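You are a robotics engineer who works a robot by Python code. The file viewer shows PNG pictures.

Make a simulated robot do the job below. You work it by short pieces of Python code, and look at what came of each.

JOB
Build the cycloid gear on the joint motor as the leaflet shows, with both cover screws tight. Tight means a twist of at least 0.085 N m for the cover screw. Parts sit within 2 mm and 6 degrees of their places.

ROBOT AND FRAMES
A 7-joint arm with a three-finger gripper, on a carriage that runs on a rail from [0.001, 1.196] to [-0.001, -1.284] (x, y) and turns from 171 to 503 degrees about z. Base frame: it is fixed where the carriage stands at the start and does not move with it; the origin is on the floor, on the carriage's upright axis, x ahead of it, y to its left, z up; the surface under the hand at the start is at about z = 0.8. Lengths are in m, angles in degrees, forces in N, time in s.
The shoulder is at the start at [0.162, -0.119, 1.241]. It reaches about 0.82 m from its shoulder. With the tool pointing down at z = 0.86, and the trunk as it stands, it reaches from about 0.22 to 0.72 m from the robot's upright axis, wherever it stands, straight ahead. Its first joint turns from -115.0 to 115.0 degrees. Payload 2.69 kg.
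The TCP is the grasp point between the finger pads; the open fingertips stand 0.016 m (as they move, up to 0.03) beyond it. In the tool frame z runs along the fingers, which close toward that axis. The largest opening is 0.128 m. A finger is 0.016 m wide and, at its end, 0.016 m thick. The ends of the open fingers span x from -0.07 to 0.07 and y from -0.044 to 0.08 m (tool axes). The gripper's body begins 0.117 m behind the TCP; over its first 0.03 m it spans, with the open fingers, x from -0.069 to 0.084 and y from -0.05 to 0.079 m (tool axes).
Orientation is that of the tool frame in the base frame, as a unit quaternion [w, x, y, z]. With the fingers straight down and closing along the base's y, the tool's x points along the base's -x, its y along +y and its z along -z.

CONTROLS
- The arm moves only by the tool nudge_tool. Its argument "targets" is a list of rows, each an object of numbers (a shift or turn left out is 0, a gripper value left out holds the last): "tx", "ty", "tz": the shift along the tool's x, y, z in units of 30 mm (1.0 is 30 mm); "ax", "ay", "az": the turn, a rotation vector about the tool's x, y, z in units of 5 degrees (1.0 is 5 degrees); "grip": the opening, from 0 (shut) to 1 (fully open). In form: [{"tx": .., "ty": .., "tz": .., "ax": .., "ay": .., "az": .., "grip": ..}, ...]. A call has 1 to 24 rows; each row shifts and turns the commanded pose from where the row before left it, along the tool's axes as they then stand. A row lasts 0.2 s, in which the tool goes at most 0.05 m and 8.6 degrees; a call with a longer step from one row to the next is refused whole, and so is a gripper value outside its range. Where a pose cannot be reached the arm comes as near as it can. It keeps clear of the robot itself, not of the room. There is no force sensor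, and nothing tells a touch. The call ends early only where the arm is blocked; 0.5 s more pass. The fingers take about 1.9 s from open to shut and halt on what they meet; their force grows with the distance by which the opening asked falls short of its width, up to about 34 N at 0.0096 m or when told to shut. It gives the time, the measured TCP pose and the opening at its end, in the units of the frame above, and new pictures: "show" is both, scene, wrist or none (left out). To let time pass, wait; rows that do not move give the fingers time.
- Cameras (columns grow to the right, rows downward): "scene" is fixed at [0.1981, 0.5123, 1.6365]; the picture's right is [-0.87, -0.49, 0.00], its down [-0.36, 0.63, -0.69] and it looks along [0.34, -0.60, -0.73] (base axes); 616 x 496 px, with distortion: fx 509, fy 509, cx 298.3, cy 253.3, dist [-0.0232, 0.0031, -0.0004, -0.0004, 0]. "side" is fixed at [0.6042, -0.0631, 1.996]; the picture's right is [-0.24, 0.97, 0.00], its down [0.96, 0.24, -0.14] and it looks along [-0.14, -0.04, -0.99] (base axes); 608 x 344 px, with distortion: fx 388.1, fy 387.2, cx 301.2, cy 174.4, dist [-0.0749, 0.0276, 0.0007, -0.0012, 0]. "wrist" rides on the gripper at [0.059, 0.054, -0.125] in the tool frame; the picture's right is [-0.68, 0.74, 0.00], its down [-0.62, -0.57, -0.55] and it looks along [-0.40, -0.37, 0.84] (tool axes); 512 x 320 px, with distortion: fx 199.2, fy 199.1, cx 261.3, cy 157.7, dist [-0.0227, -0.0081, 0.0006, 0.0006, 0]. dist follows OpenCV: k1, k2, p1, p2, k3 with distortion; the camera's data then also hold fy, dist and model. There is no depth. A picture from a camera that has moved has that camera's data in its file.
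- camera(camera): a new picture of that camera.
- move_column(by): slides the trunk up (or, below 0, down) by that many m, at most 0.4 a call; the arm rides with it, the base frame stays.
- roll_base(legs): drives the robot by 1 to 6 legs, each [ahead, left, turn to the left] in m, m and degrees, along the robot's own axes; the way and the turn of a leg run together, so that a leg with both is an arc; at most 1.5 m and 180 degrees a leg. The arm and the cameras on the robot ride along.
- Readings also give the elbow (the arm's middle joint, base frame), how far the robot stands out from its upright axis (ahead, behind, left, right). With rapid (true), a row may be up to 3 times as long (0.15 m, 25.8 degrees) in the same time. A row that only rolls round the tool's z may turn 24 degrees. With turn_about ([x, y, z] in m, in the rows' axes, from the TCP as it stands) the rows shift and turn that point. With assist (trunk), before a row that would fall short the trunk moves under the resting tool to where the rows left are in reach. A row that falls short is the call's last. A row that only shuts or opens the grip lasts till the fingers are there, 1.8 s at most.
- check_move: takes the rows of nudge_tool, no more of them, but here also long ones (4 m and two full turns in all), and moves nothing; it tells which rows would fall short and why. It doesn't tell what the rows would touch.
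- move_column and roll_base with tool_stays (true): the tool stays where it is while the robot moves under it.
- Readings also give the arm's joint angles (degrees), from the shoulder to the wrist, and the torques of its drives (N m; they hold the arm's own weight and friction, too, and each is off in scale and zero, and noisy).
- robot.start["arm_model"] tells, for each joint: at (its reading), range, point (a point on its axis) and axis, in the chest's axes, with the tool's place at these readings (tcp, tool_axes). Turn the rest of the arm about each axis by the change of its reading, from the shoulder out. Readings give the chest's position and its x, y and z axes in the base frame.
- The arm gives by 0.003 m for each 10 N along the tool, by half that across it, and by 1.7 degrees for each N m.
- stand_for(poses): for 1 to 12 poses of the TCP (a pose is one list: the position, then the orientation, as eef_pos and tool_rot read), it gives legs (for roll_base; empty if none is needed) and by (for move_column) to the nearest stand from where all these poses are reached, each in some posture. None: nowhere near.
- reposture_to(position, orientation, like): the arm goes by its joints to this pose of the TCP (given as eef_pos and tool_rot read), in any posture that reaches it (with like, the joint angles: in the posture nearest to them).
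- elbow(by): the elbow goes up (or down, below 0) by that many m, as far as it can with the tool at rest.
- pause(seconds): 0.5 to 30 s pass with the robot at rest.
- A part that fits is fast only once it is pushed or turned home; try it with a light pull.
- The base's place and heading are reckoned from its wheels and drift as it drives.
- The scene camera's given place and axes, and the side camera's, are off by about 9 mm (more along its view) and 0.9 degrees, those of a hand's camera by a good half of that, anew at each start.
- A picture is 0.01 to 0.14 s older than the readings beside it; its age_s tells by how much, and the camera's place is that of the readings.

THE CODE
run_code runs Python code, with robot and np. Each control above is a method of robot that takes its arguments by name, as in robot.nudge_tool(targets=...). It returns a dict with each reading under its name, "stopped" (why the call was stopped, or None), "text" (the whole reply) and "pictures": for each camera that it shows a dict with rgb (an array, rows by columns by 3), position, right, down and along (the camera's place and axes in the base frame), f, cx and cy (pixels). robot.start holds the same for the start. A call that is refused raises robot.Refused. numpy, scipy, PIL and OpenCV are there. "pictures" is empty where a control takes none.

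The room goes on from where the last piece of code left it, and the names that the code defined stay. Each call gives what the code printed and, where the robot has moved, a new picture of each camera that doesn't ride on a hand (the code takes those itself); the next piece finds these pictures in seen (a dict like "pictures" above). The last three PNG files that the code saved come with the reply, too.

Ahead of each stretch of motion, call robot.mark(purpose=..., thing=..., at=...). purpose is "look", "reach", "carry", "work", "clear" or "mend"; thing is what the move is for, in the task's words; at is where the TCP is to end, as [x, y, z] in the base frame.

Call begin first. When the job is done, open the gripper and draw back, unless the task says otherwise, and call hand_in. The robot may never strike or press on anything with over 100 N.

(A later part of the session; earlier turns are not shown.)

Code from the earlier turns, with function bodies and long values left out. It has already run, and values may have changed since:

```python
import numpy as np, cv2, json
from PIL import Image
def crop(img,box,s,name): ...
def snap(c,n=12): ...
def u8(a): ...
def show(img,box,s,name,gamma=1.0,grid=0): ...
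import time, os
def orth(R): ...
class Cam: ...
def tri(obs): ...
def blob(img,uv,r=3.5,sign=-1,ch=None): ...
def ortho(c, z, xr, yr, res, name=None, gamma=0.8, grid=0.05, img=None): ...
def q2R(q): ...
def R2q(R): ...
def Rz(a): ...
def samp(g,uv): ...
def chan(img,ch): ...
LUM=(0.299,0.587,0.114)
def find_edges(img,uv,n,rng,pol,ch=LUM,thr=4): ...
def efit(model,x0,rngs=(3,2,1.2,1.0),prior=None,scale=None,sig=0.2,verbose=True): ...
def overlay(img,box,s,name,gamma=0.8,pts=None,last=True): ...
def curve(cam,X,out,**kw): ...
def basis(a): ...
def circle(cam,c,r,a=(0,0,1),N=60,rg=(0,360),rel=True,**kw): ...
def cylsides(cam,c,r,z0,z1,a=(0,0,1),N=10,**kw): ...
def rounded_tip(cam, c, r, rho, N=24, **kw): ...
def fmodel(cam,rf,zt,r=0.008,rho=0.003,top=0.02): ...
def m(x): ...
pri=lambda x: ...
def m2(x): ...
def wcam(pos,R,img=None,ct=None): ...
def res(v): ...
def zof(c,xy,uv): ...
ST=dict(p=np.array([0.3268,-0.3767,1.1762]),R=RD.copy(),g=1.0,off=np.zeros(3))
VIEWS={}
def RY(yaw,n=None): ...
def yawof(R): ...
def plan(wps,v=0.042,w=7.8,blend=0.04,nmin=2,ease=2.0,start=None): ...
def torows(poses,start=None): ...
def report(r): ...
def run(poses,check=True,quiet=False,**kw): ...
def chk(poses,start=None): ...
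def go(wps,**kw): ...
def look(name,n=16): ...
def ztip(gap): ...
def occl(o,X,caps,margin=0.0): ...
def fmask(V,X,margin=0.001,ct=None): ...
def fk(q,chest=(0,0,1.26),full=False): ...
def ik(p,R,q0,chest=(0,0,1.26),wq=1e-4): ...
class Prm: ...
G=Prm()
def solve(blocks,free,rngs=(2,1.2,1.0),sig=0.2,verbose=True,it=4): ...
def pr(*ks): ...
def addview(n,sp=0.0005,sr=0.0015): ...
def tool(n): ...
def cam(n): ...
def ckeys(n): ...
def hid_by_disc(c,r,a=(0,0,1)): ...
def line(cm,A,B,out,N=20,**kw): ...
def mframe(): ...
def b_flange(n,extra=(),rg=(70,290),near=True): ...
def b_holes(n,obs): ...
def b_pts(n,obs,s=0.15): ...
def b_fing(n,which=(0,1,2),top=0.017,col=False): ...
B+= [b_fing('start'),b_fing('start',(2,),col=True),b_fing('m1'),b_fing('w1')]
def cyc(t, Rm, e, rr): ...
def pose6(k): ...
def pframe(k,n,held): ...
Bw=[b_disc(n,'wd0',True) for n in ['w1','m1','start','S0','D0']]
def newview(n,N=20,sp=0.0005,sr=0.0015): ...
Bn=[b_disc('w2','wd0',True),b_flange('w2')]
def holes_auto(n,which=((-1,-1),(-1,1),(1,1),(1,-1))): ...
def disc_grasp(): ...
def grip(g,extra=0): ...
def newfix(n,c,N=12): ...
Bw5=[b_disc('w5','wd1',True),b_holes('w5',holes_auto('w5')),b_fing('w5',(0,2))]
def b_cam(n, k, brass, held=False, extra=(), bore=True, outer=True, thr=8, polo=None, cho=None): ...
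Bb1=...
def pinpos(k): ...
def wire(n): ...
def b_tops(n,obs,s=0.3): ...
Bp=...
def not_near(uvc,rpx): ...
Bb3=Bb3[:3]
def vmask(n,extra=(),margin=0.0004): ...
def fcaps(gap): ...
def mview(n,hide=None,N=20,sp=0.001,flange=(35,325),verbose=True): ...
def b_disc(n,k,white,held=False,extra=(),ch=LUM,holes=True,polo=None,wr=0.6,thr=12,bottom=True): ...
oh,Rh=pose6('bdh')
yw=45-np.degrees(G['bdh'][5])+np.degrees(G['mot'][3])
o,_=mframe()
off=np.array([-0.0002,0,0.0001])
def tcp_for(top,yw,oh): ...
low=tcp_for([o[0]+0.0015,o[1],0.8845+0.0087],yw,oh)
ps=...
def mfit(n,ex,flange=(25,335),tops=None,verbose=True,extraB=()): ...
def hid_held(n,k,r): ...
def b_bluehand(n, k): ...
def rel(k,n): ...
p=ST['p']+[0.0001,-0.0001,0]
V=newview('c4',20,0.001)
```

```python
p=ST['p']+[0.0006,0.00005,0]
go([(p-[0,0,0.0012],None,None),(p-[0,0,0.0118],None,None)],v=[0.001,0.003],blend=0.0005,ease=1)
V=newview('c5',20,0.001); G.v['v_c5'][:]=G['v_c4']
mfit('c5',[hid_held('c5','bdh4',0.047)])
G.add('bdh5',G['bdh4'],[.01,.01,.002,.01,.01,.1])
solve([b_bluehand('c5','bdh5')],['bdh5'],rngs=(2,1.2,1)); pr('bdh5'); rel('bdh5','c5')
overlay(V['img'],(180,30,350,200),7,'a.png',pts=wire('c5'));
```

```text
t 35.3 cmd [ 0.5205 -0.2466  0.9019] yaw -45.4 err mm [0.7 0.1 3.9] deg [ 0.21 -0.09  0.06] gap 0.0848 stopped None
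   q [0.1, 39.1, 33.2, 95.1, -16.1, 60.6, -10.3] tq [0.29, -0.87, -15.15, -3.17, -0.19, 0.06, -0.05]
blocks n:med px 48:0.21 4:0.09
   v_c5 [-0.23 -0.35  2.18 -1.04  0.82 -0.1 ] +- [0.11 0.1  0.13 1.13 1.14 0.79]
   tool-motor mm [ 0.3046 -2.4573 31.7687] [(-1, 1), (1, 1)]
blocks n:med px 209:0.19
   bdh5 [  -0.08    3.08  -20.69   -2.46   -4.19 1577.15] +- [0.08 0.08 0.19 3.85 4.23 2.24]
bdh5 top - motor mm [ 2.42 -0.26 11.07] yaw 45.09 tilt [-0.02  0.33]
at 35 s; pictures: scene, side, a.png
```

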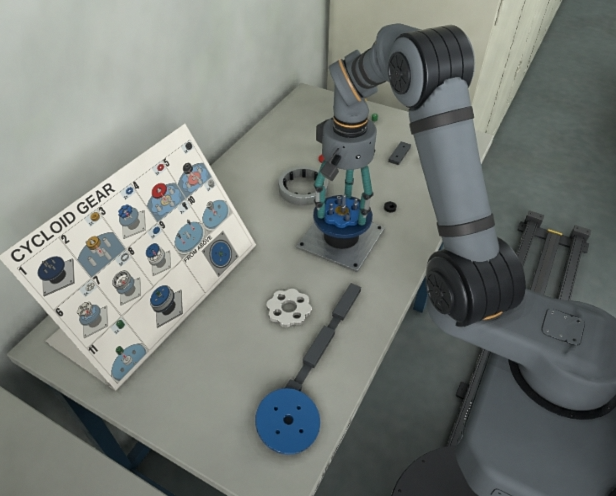

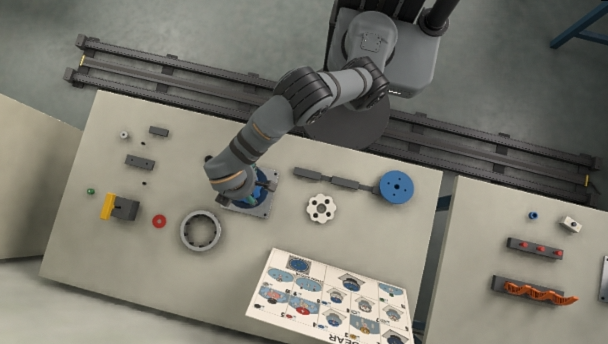

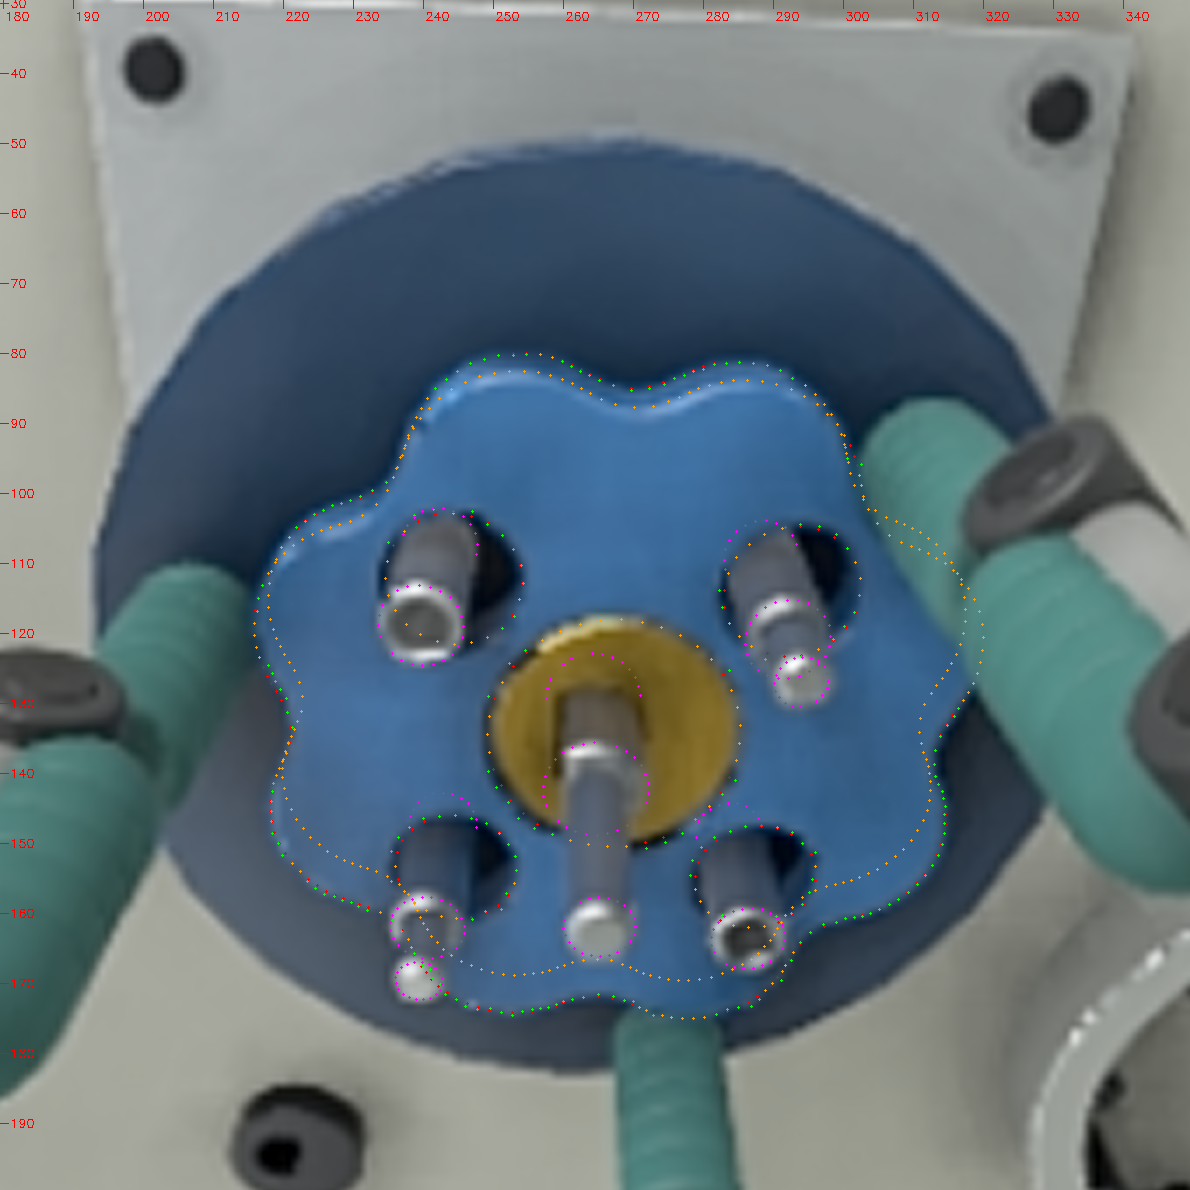

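```python
robot.mark(purpose='clear',thing='blue cycloid disc',at=[0.52,-0.246,0.97])
grip(0.76)
V=newview('c6',20,0.002); G.v['v_c6'][:]=G['v_c4']
def hid_static(k,r):
    def f(cm,X):
        o,R=pose6(k); return hid_by_disc(o,r,R[:,2])(cm,X)
    return f
G.add('bd1',np.r_[mframe()[0]+[0.0026,0,0.011],0,0,np.radians(45)],[.01,.01,.01,.01,.01,.1])
mfit('c6',[hid_static('bd1',0.047)])
solve([b_disc('c6','bd1',False,polo=0)],['bd1'],rngs=(2,1.2,1)); pr('bd1'); print((G['bd1'][:3]-mframe()[0])*1000,np.degrees(G['bd1'][3:]))
overlay(V['img'],(180,30,350,200),6,'a.png')
p=ST['p']
go([(p+[0,0,0.068],RY(-35),0.6)],v=0.025)
V=newview('c7',20,0.001); G.v['v_c7'][:]=G['v_c3']
mfit('c7',[hid_static('bd1',0.047)])
show(V['img'],(0,0,512,320),3,'b.png',0.9,20);
```

```text
t 36.1 cmd [ 0.5205 -0.2466  0.9019] yaw -45.4 err mm [ 0.6 -0.3  0.9] deg [ 0.21 -0.09  0.06] gap 0.0972 stopped None
   q [0.1, 39.2, 33.4, 95.2, -16.0, 60.3, -10.2] tq [-0.82, -0.26, -18.42, -3.55, -0.05, -0.15, -0.03]
blocks n:med px 50:0.22 4:0.07
   v_c6 [-0.4  -0.27  0.22 -0.72  0.95  0.18] +- [0.11 0.11 0.12 1.17 1.16 0.78]
   tool-motor mm [ 0.1356 -2.3704 29.8049] [(-1, 1), (1, 1)]
blocks n:med px 248:0.19
   bd1 [ 522.23 -244.57  883.16   -5.66   -5.71  779.38] +- [0.06 0.08 0.16 3.45 3.61 2.1 ]
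[ 2.277  -0.039  10.8526] [-0.3244 -0.3271 44.655 ]
t 38.0 cmd [ 0.5205 -0.2466  0.9699] yaw -35.0 err mm [-0.1 -0.3  1.5] deg [-0.07  0.14  0.2 ] gap 0.0766 stopped None
   q [4.4, 33.2, 26.3, 89.9, -21.2, 75.2, -23.8] tq [0.03, -0.83, -16.71, -4.31, -0.14, 0.09, -0.02]
blocks n:med px 56:0.19 4:0.09
   v_c7 [-0.42 -0.38  0.14 -1.23  1.07 -0.53] +- [0.18 0.19 0.2  1.24 1.23 0.91]
   tool-motor mm [ 0.1218 -2.4831 97.7273] [(-1, 1), (1, 1)]
at 38 s; pictures: scene, side, a.png, b.png
```

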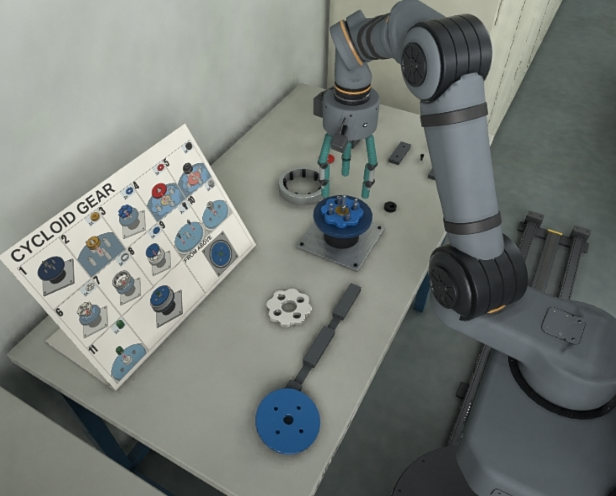

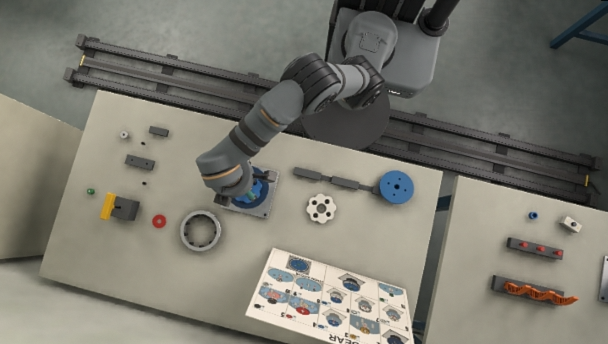

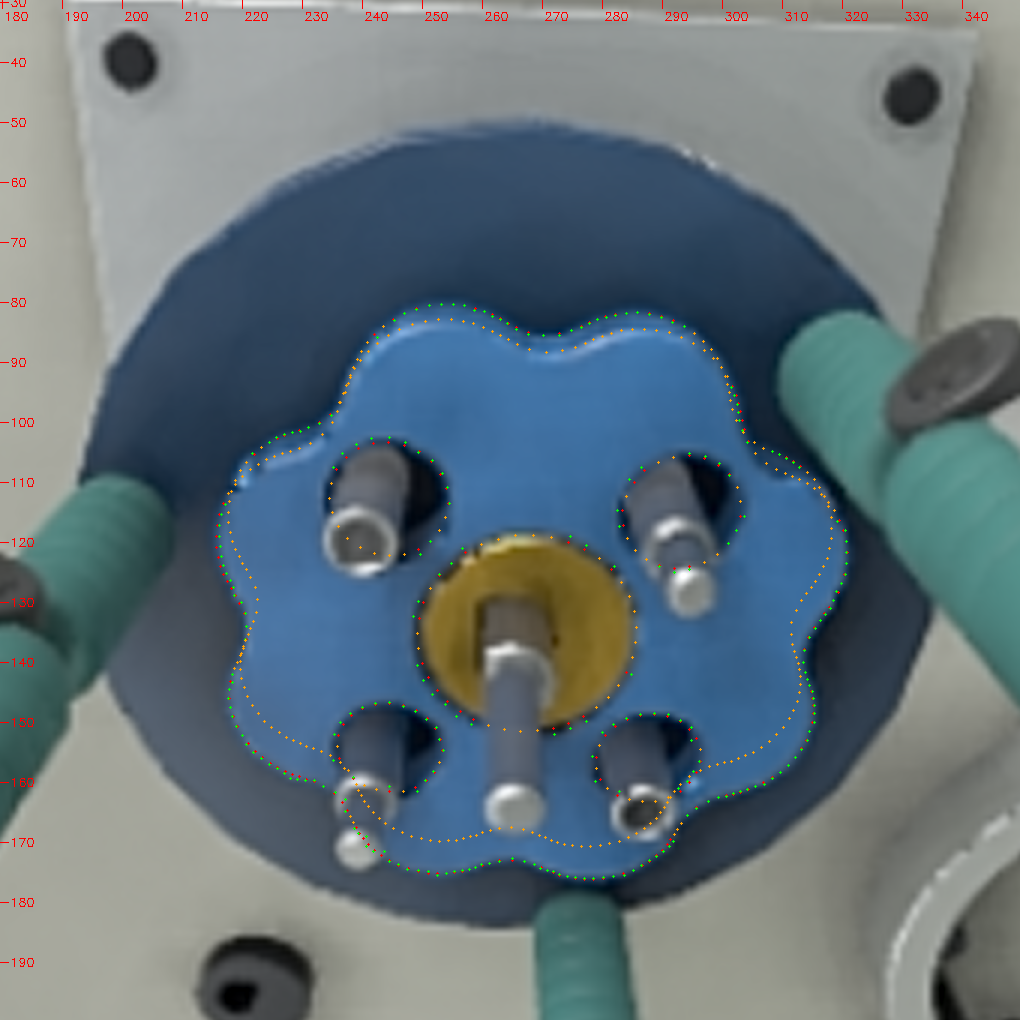

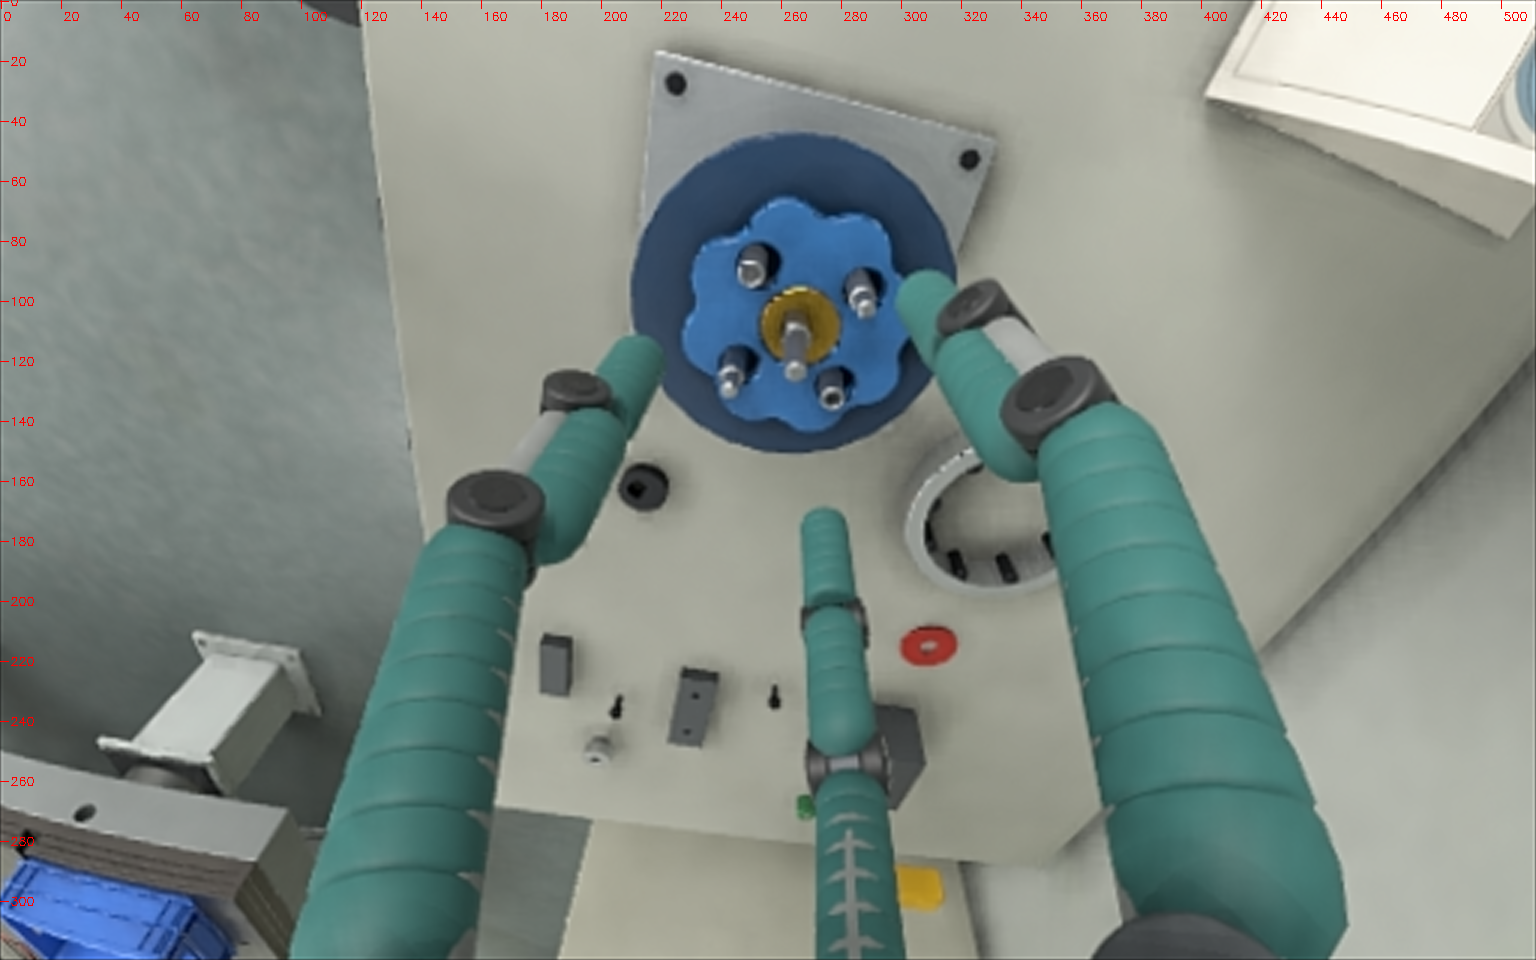

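```python
RED=(0.2,-0.6,-0.2)
G.add('wa0',[0.6817,-0.493,0.802,0,0,0],[.01,.01,.005,1e-4,1e-4,1e-4]); G.add('wad',[0.021,0.003,0.0065],[0.002,0.001,0.001])
def b_ring2(n,k,dk,held=False,extra=(),pol=1,ch=LUM,thr=8,hole=True,N=60,w=0.6,polh=None):
    def fn(G):
        cm=cam(n); o,R=pframe(k,n,held); d=G[dk]; mk=vmask(n,extra); L=[]; a=R[:,2]
        def facing(X,N): v=cm.p-X; return (v*N).sum(1)/np.linalg.norm(v,axis=1)
        th=np.linspace(0,2*np.pi,N,endpoint=False); u=np.stack([np.cos(th),np.sin(th),0*th],1)@R.T
        X=o+d[0]*u; f=facing(X,u)
        L.append(curve(cm,X,u,pol=pol,ch=ch,thr=thr,w=w,mask=lambda X,f=f:mk(X)&(f<0)))
        L.append(curve(cm,X-a*d[1],u,pol=pol,ch=ch,thr=thr,w=w,mask=lambda X,f=f:mk(X)&(f>0.03)))
        if hole:
            u=u[::2]; X=o+d[2]*u; f=facing(X,-u); ph=pol if polh is None else polh
            L.append(curve(cm,X,-u,pol=ph,ch=ch,thr=thr,w=w,rmax=1.5,mask=lambda X,f=f:mk(X)&(f<-0.03)))
            L.append(curve(cm,X-a*d[1],-u,pol=ph,ch=ch,thr=thr,w=w*0.6,rmax=1.5,mask=lambda X,f=f:mk(X)&(f>0.2)&~hid_by_disc(o,d[2]-0.0007,a)(cm,X)))
        return L
    return (ckeys(n)+[k,dk],fn)
Bwa=[b_ring2(n,'wa0','wad',hole=(n in('b3','c7'))) for n in ['start','b3','c7','c3','w1','b1','D0','S0']]
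solve(Bwa,['wa0'],rngs=(3,2)); solve(Bwa,['wa0','wad'],rngs=(1.2,1)); pr('wa0','wad')
G.add('bk0',[0.4607,-0.3918,0.8085,0,0,np.radians(-30)],[.01,.01,.005,1e-4,1e-4,.5])
vs=['m1','c3','c4','c7','c6']
solve([b_cam(n,'bk0',False,bore=False) for n in vs+['start']],['bk0'],rngs=(3,2,1.2))
solve([b_cam(n,'bk0',False) for n in vs],['bk0'],rngs=(1.5,1.2,1)); pr('bk0'); print(np.degrees(G['bk0'][5]))
o1=overlay(VIEWS['c4']['img'],(208,175,238,203),20,None,0.45); o2=overlay(VIEWS['m1']['img'],(175,139,205,167),20,None,0.45)
Image.fromarray(np.hstack([o1,o2])).save('a.png')
ortho(cam('b3'),0.823,(0.61,0.75),(-0.43,-0.29),0.00015,'b.png',0.8,0.01);
```

```text
blocks n:med px 59:0.09 85:0.21 85:0.18 60:0.22 60:0.15 60:0.27 58:0.13 59:0.18
blocks n:med px 59:0.11 84:0.29 85:0.17 60:0.18 54:0.11 60:0.23 58:0.13 59:0.16
   wa0 [ 682.31 -493.28  800.98    0.     -0.      0.  ] +- [0.1  0.16 0.15 0.1  0.1  0.1 ]
   wad [21.07  3.17  6.4 ] +- [0.09 0.21 0.2 ]
blocks n:med px 55:0.10 72:0.13 72:0.20 57:0.14 72:0.17 70:0.12
blocks n:med px 95:0.18 112:0.14 112:0.12 99:0.14 112:0.13
   bk0 [ 460.75 -389.88  809.47   -0.     -0.   -309.91] +- [ 0.08  0.3   0.34  0.1   0.1  28.61]
-17.7563686250798
at 38 s; pictures: a.png, b.png
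```

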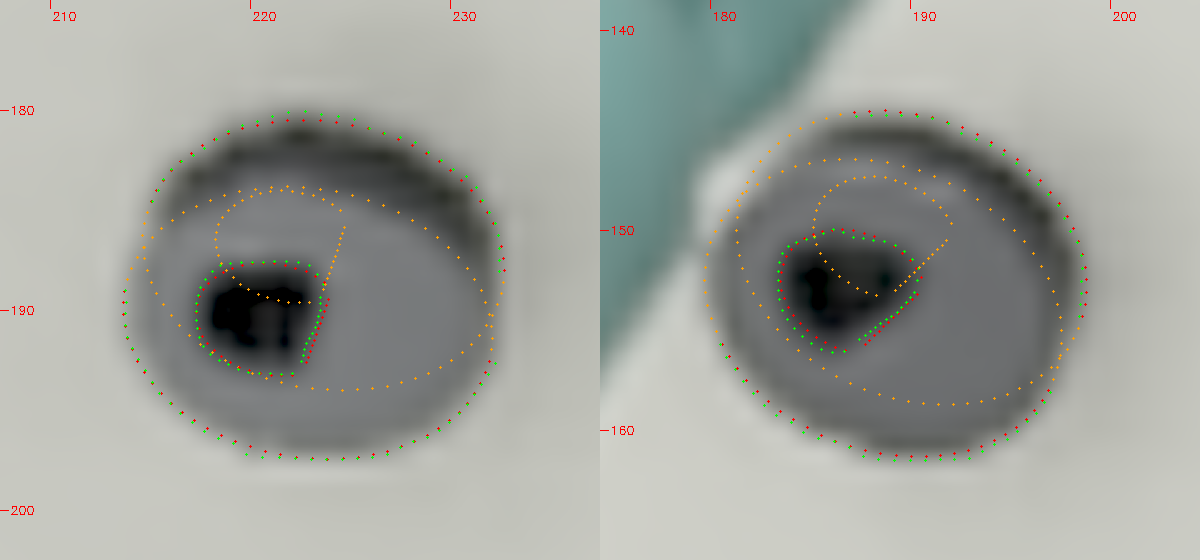

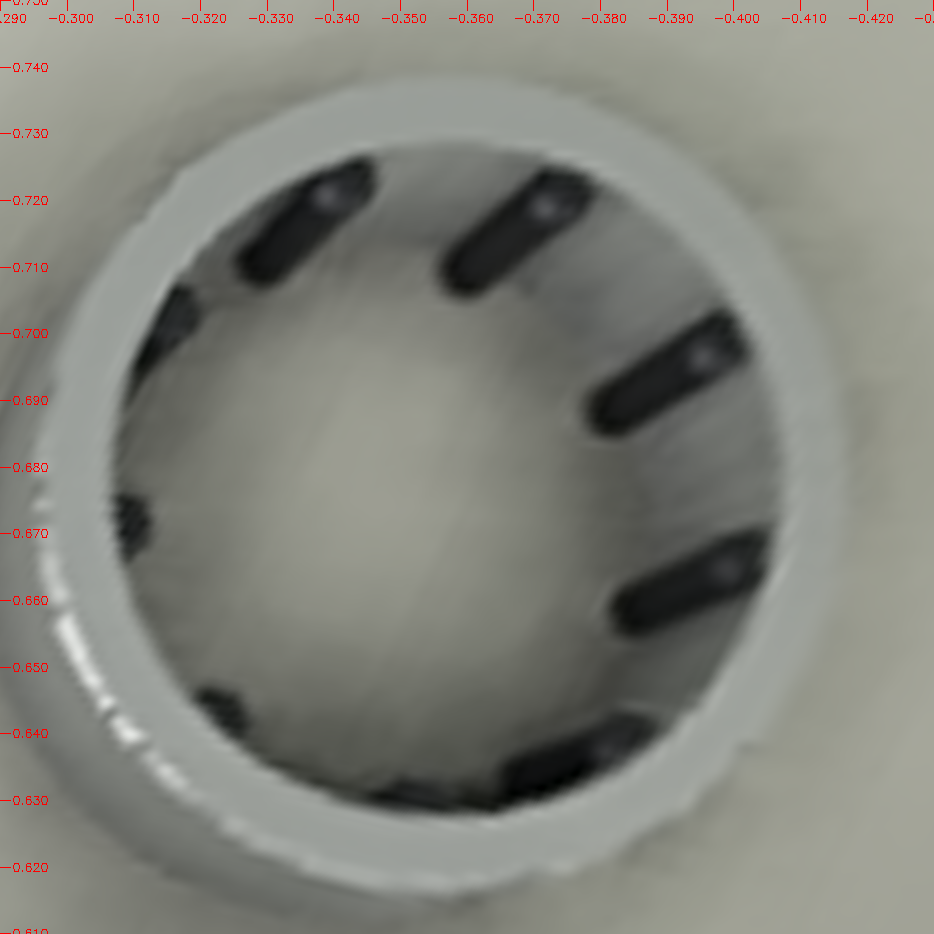

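```python
robot.mark(purpose='reach',thing='red spacer washer',at=[0.682,-0.493,0.83])
r=robot.roll_base(legs=[[0,-0.37,0]],tool_stays=True); print(r['text']); ST['r']=r
V=newview('d0',20,0.01,0.02); G.v['v_d0'][:]=G['v_c7']
show(V['img'],(0,0,512,320),3,'b.png',0.9,20);
```

```text
time_s: 46.0
eef_pos: [0.5202, -0.2436, 0.9723]
tool_rot: [-0.001, 0.298, 0.954, -0.001]
finger_gap: 0.0766
joint angles: [-35.6, 29.9, 17.1, 104.7, -18.9, 68.4, 21.8]
joint torques: [-0.29, -0.51, -14.47, -4.02, -0.09, -0.01, -0.01]
elbow: [0.3047, -0.2675, 1.3437]
trunk travel left (down, up): [-0.698, 0.292]
robot x, y, heading: [-0.0007, -0.3655, 0.4]
stands out: [0.593, 0.218, 1.777, 1.124]
chest position: [0.0006, -0.3696, 1.0814]
chest axes: [[1.0, 0.003, 0.0], [-0.003, 1.0, -0.0002], [0.0, 0.0002, 1.0]]
at 46 s; pictures: scene, side, b.png
```

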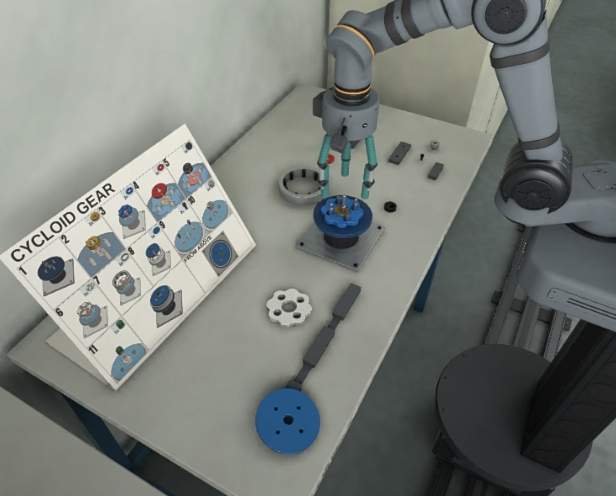

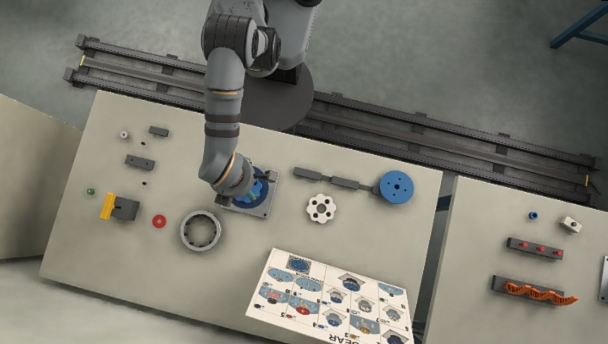

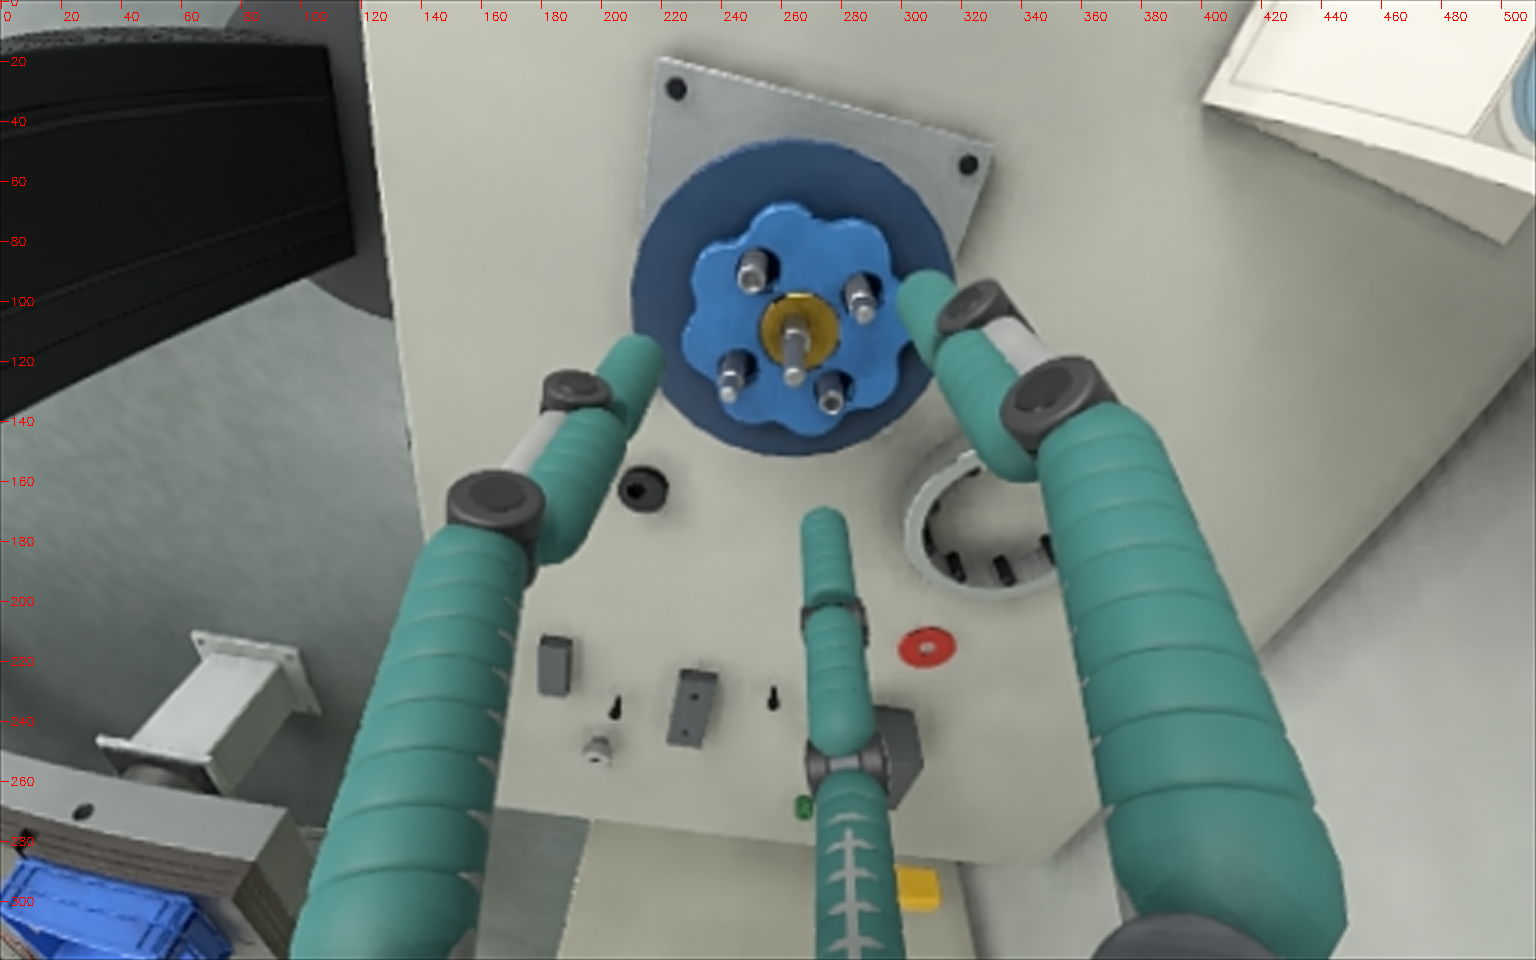

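```python
def blk_obs(n):
    cm=cam(n); obs={}
    for k in ('blk1','blk2'):
        X=G['p_'+k]; uv=cm.proj(X); rp=0.0035*cm.fx/np.linalg.norm(X-cm.p)
        if uv.min()>8 and uv[0]<504 and uv[1]<312 and vmask(n,(),0.002)(X[None])[0]: obs[k]=blob(cm.img,uv,rp+1.3)
    return obs
mfit('d0',[hid_static('bd1',0.047)],extraB=[b_disc('d0','bd1',False,polo=0)],verbose=False)
mfit('d0',[hid_static('bd1',0.047)],extraB=[b_disc('d0','bd1',False,polo=0),b_pts('d0',blk_obs('d0')),b_ring2('d0','wa0','wad',hole=False)])
mfit('c7',[hid_static('bd1',0.047)],extraB=[b_disc('c7','bd1',False,polo=0),b_pts('c7',blk_obs('c7')),b_ring2('c7','wa0','wad',hole=False)])
d=G['v_d0']-G['v_c7']; print('shift',d*1000)
ST['p']=ST['p']+d[:3]; ST['R']=Rz(np.degrees(d[5]))@ST['R']
wa=G['wa0'][:3]; pre=np.array([wa[0],wa[1],0.799+0.0304+0.008])
ps=plan([([0.66,-0.465,0.93],RY(-20),0.45),(pre+[0,0,0.035],RY(-15),0.44),(pre,None,0.43)],v=[0.042,0.03,0.012],blend=[0.05,0.015])
print(len(ps),chk(ps)['text']); run(ps)
V=newview('d1',24,0.003,0.003)
show(V['img'],(0,0,512,320),3,'b.png',0.9,20);
```

```text
blocks n:med px 56:0.20 230:0.20 4:0.15 59:0.11 4:0.08
   v_d0 [-0.18  2.08  0.29 -4.63  4.12  2.37] +- [0.11 0.08 0.12 0.56 0.88 0.43]
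   tool-motor mm [ 0.3595 -0.0203 97.8761] [(-1, 1), (1, 1)]
blocks n:med px 56:0.19 218:0.19 4:0.11 59:0.12 4:0.14
   v_c7 [-0.12  0.05 -0.12 -4.09  2.67 -0.37] +- [0.1  0.08 0.12 0.53 0.76 0.4 ]
   tool-motor mm [ 0.4144 -2.0477 97.4704] [(-1, 1), (1, 1)]
shift [-0.055   2.0274  0.4057 -0.5407  1.4482  2.738 ]
14 every row is in reach
t 49.2 cmd [ 0.6823 -0.4933  0.8374] yaw -15.0 err mm [-0.3 -0.1  2.4] deg [-0.08  0.24  0.18] gap 0.056 stopped None
   q [-1.8, 17.4, 58.1, 61.1, -20.0, 71.6, -20.3] tq [-0.55, -0.53, -23.77, -3.85, -0.01, -0.14, -0.03]
at 49 s; pictures: scene, side, b.png
```

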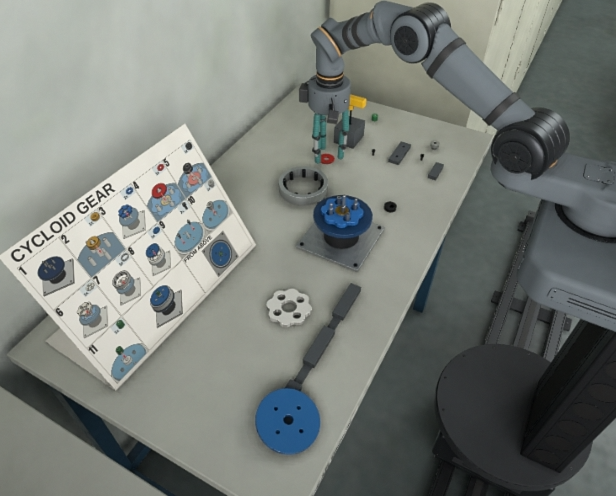

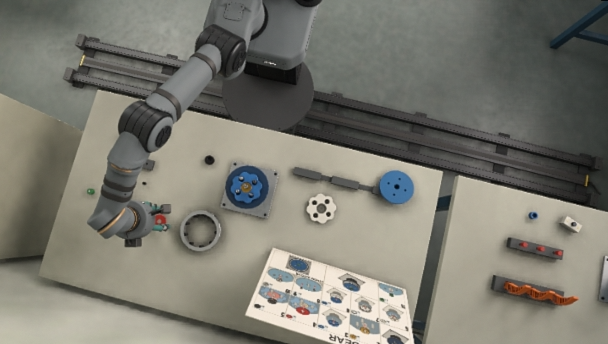

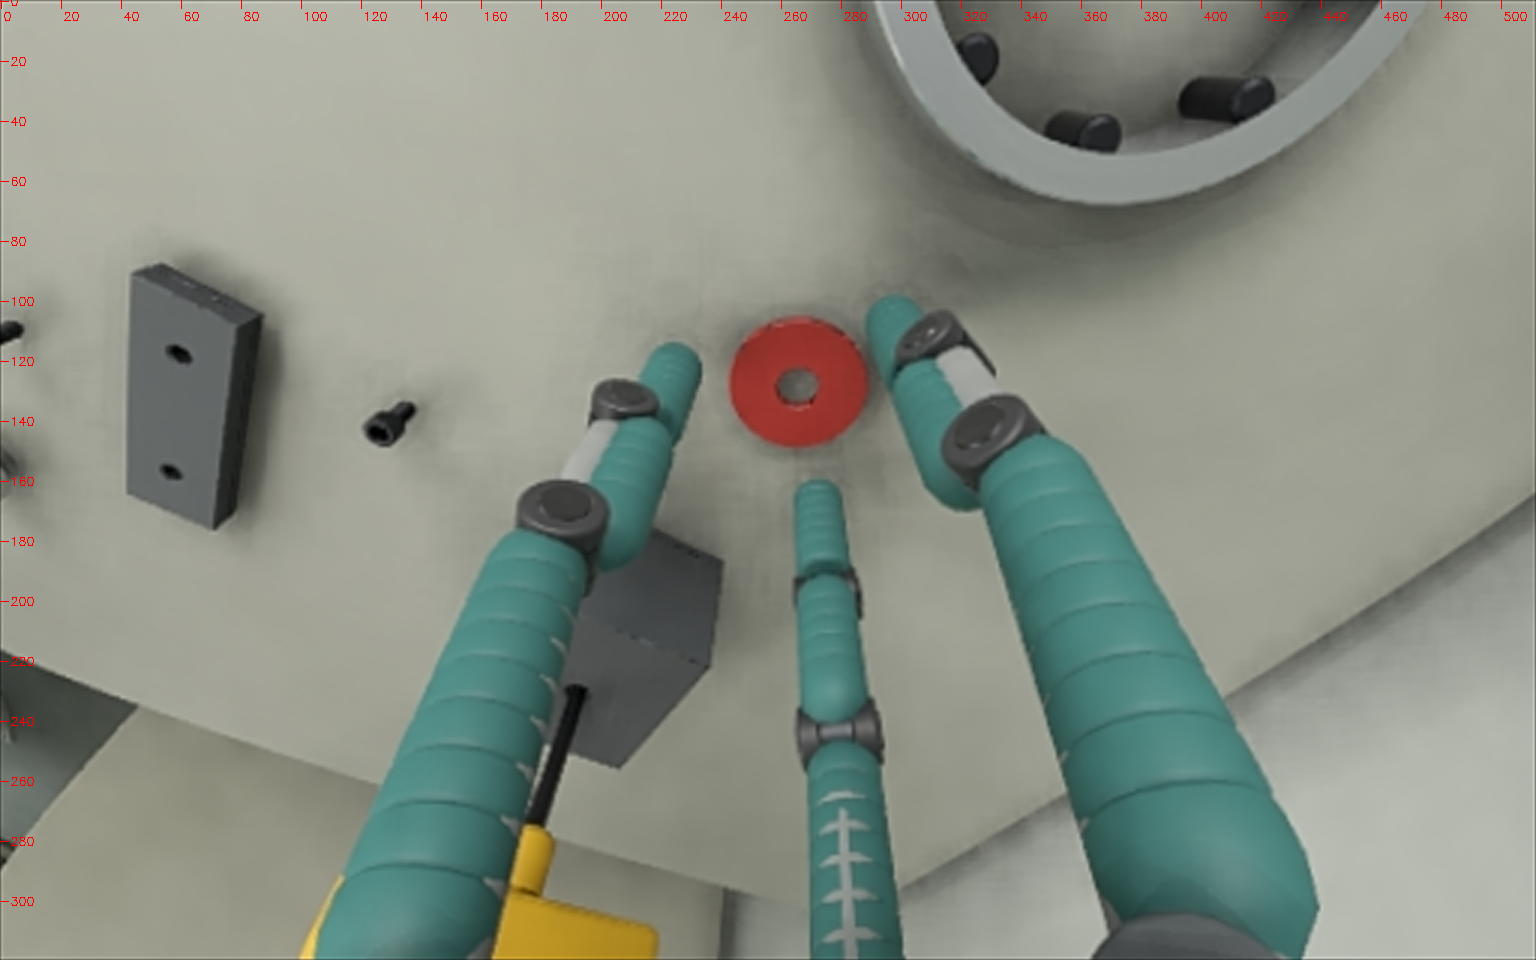

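```python
im=VIEWS['d1']['img']
Bd1=[b_ring2('d1','wa0','wad',hole=True),b_pts('d1',{'blk2':blob(im,(59.5,117.7),6),'blk1':blob(im,(56.8,156.7),5.5)},0.2),b_fing('d1')]
solve(Bd1,['v_d1','zt_d1'],rngs=(3,2,1.2,1)); pr('v_d1','zt_d1')
VB=[b for n in ['b4','b5','b6','c3','c4','c5','c6','c7','d0'] for b in VIEWS[n]['B']]
ALL=B+Bw+Bn+Bw5+Bb1+Bb3+Bp+VB+Bd1+[Bwa[0],Bwa[1]]+Bwa[3:]
fr=['he','cS','cD','mot','mdim','pin','dd','fing','wd0','wd1','bd1','wa0','wad']+[k for k in G.v if k[:2]=='p_']+['zt_start','zt_m1','zt_w1','zt_w5','zt_b1','zt_d1']+['v_'+n for n in ['start','m1','w1','w2','w5','b1','b3','b4','b5','b6','c3','c4','c5','c6','c7','d0','d1']]
t0=time.time(); solve(ALL,fr,rngs=(1.2,1),verbose=False,it=3); print(time.time()-t0)
pr('he','mot','mdim','pin','dd','wd1','bd1','wa0','wad','p_blk1','p_blk2','zt_d1',*[k for k in fr if k[:2]=='v_'])
print('washer - tool',(G['wa0'][:3]-tool('d1')[0])*1000)
overlay(im,(230,90,305,170),12,'a.png'); show(im,(112,125,148,155),28,'b.png',0.5,10);
```

```text
blocks n:med px 63:0.23 4:0.22 62:0.13
   v_d1 [-0.44 -0.79  0.1  -3.63  7.8  -0.56] +- [0.18 0.18 0.37 2.53 2.21 1.2 ]
   zt_d1 [30.38  0.1 ] +- [0.19 0.06]
18.416289567947388
   he [-3.75  3.59 -4.6   4.52 -0.09  2.72] +- [0.11 0.35 0.66 0.68 0.61 0.4 ]
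   mot [ 519.96 -244.48  872.37   -1.85] +- [0.24 0.31 0.74 0.64]
   mdim [63.44 65.32 64.96  8.68] +- [0.08 0.11 0.08 0.23]
   pin [27.44 25.26 35.91 24.5  52.3 ] +- [0.11 0.27 0.27 3.   0.44]
   dd [42.27  2.86  5.49  9.   27.45  7.92 15.47] +- [0.07 0.02 0.26 0.18 0.05 0.03 0.05]
   wd1 [ 525.21  -17.19  808.03    0.     -0.   -459.31] +- [0.29 0.38 0.79 0.1  0.1  1.54]
   bd1 [ 522.04 -244.4   883.88   -8.54   -7.67  780.79] +- [0.25 0.34 0.81 4.2  4.15 1.82]
   wa0 [ 682.38 -493.03  800.97   -0.     -0.      0.  ] +- [0.4  0.55 0.8  0.1  0.1  0.1 ]
   wad [21.3   2.95  6.16] +- [0.07 0.18 0.13]
   p_blk1 [ 518.4  -630.23  807.86] +- [0.39 0.75 0.87]
   p_blk2 [ 518.72 -580.16  807.91] +- [0.37 0.67 0.85]
   zt_d1 [30.32  0.09] +- [0.38 0.1 ]
   v_start [ 0.22 -0.28 -0.03 -0.07 -0.75 -1.66] +- [0.41 0.38 0.41 0.8  0.93 0.63]
   v_m1 [ 0.19 -0.29 -0.11  3.83 -1.33  2.17] +- [0.25 0.24 0.24 0.75 0.97 0.61]
   v_w1 [-0.12  0.8  -0.38  1.46  0.11  0.59] +- [0.27 0.3  0.28 0.75 0.9  0.64]
   v_w2 [-0.11  0.74  0.52 -0.15  1.07  0.18] +- [0.3  0.31 0.32 1.32 1.4  0.96]
   v_w5 [ 0.04 -0.2  -0.47 -0.65 -0.18 -0.89] +- [0.29 0.36 0.36 0.96 1.33 0.82]
   v_b1 [-0.38 -0.41  0.71  3.32  1.85  1.54] +- [0.27 0.29 0.34 0.9  0.97 0.68]
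   v_b3 [-0.55  0.04 -0.12 -1.25  1.09  2.28] +- [0.32 0.26 0.28 0.91 1.05 0.61]
   v_b4 [-0.15 -0.13 -0.23 -0.81  0.05 -1.78] +- [0.31 0.27 0.28 1.26 1.2  0.93]
   v_b5 [-0.28  0.19 -0.17 -0.77  0.09 -2.46] +- [0.31 0.26 0.28 1.25 1.19 0.93]
   v_b6 [-0.06 -0.04 -0.07 -0.57  0.09 -2.15] +- [0.31 0.26 0.29 1.25 1.19 0.93]
   v_c3 [ 0.29  0.11  0.3  -1.63 -1.58 -2.79] +- [0.26 0.25 0.31 0.9  1.03 0.61]
   v_c4 [ 0.34 -0.07  0.29 -0.29  0.33  0.82] +- [0.26 0.25 0.27 1.17 1.16 0.88]
   v_c5 [-0.2  -0.38  2.05  0.28  0.4   1.06] +- [0.25 0.25 0.26 1.15 1.15 0.87]
   v_c6 [-0.32 -0.25  0.1   0.27  0.88  1.4 ] +- [0.26 0.25 0.26 1.18 1.18 0.86]
   v_c7 [-0.2  -0.04  0.   -2.42  1.39  0.92] +- [0.26 0.24 0.27 0.78 0.97 0.59]
   v_d0 [-0.38  1.9   0.46 -2.25  1.97  3.79] +- [0.27 0.25 0.28 0.87 1.21 0.63]
   v_d1 [-0.45 -0.76  0.03 -1.46  4.82  1.24] +- [0.42 0.48 0.54 2.69 2.35 1.64]
washer - tool [  0.5231   1.0021 -36.4593]
at 49 s; pictures: a.png, b.png
```

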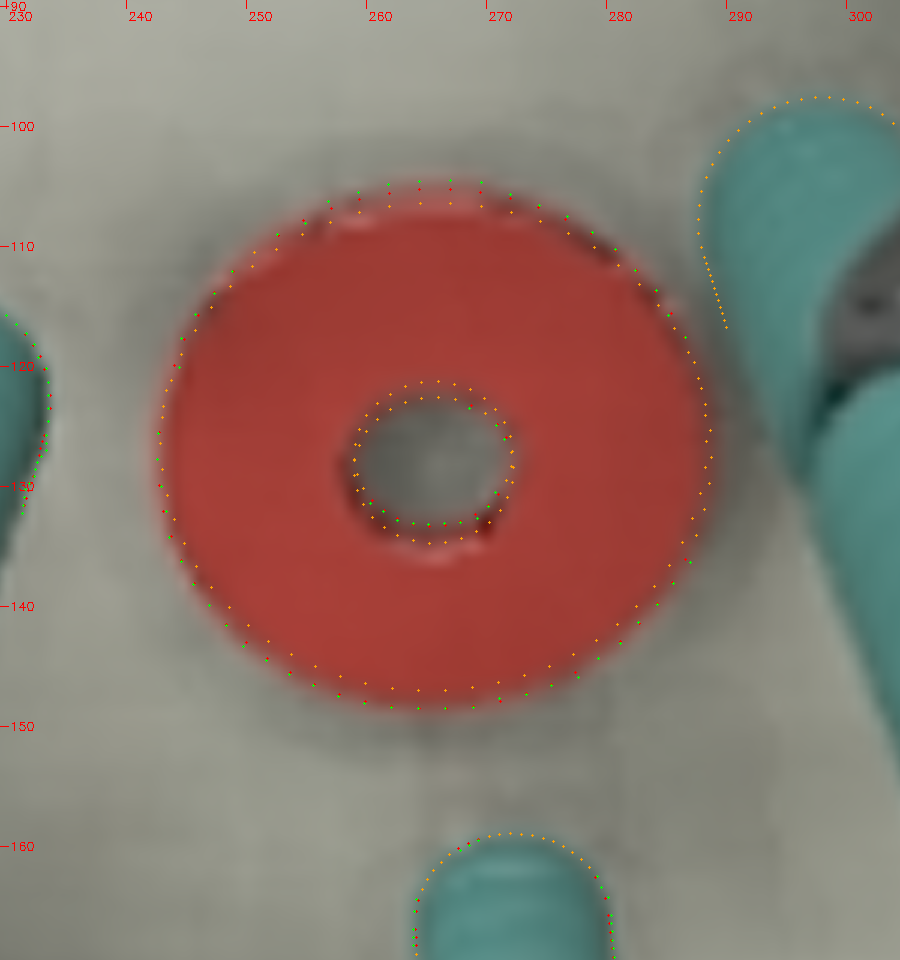

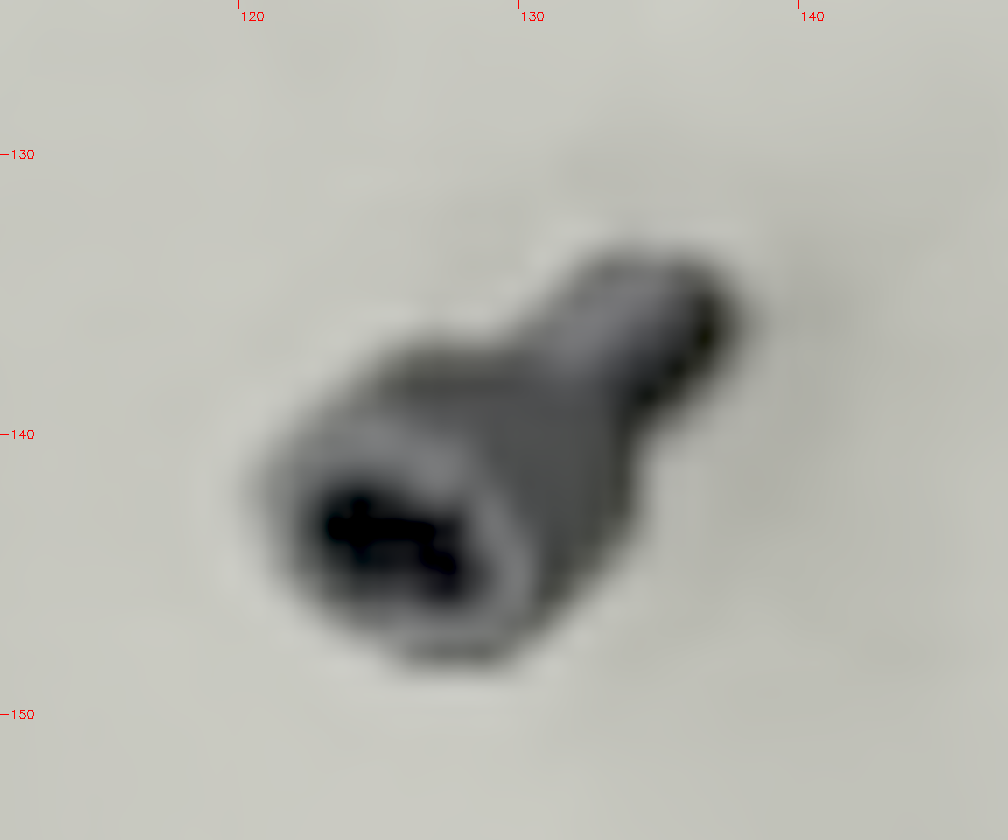

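```python
p=ST['p']+[0.0005,0.001,-0.0095]
go([(p,None,0.40)],v=0.004)
V=newview('d2',12,0.002,0.003); G.v['v_d2'][:]=G['v_d1']
def blk_block(n,s=0.2):
    cm=cam(n); obs={}
    for k in ('blk1','blk2'):
        X=G['p_'+k]; uv=cm.proj(X)
        if uv.min()>12 and uv[0]<500 and uv[1]<308: obs[k]=blob(cm.img,uv,6)
    return b_pts(n,obs,s)
G.mu['v_d2'][3:]=G['v_d1'][3:]; G.sd['v_d2'][3:]=0.001
solve([b_ring2('d2','wa0','wad'),blk_block('d2')],['v_d2'],rngs=(2,1.2,1)); pr('v_d1','v_d2')
grip(0.0355/0.128)
V=newview('d3',20,0.002,0.003)
G.add('wah',[0,0,-0.0275,0,0,0],[.001,.001,.003,.02,.02,1e-4])
solve([b_ring2('d3','wah','wad',True)],['wah'],rngs=(2,1.2,1)); pr('wah')
overlay(V['img'],(225,90,310,175),12,'a.png');
```

```text
t 50.4 cmd [ 0.6828 -0.4923  0.8279] yaw -15.0 err mm [ 0.4 -0.7  1.7] deg [-0.08  0.24  0.18] gap 0.052 stopped None
   q [-2.0, 17.5, 59.2, 61.1, -19.5, 70.2, -19.8] tq [-1.12, -0.45, -23.8, -3.98, -0.01, -0.01, -0.01]
blocks n:med px 60:0.18 4:0.10
   v_d1 [-0.45 -0.76  0.03 -1.46  4.82  1.24] +- 
   v_d2 [-0.12 -0.83 -0.36 -1.66  5.18  0.59] +- [0.09 0.11 0.2  0.96 0.91 0.67]
t 51.6 cmd [ 0.6828 -0.4923  0.8279] yaw -15.0 err mm [ 0.4 -0.4  1.9] deg [-0.08  0.24  0.18] gap 0.0421 stopped None
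   q [-2.1, 17.5, 59.2, 61.2, -19.5, 70.1, -19.7] tq [-0.29, -0.44, -23.34, -3.8, -0.09, -0.09, -0.03]
blocks n:med px 41:0.17
   wah [  0.22   0.29 -25.58  -1.69  -8.19   0.  ] +- [ 0.29  0.35  0.97 16.54 15.7   0.1 ]
at 52 s; pictures: scene, side, a.png
```

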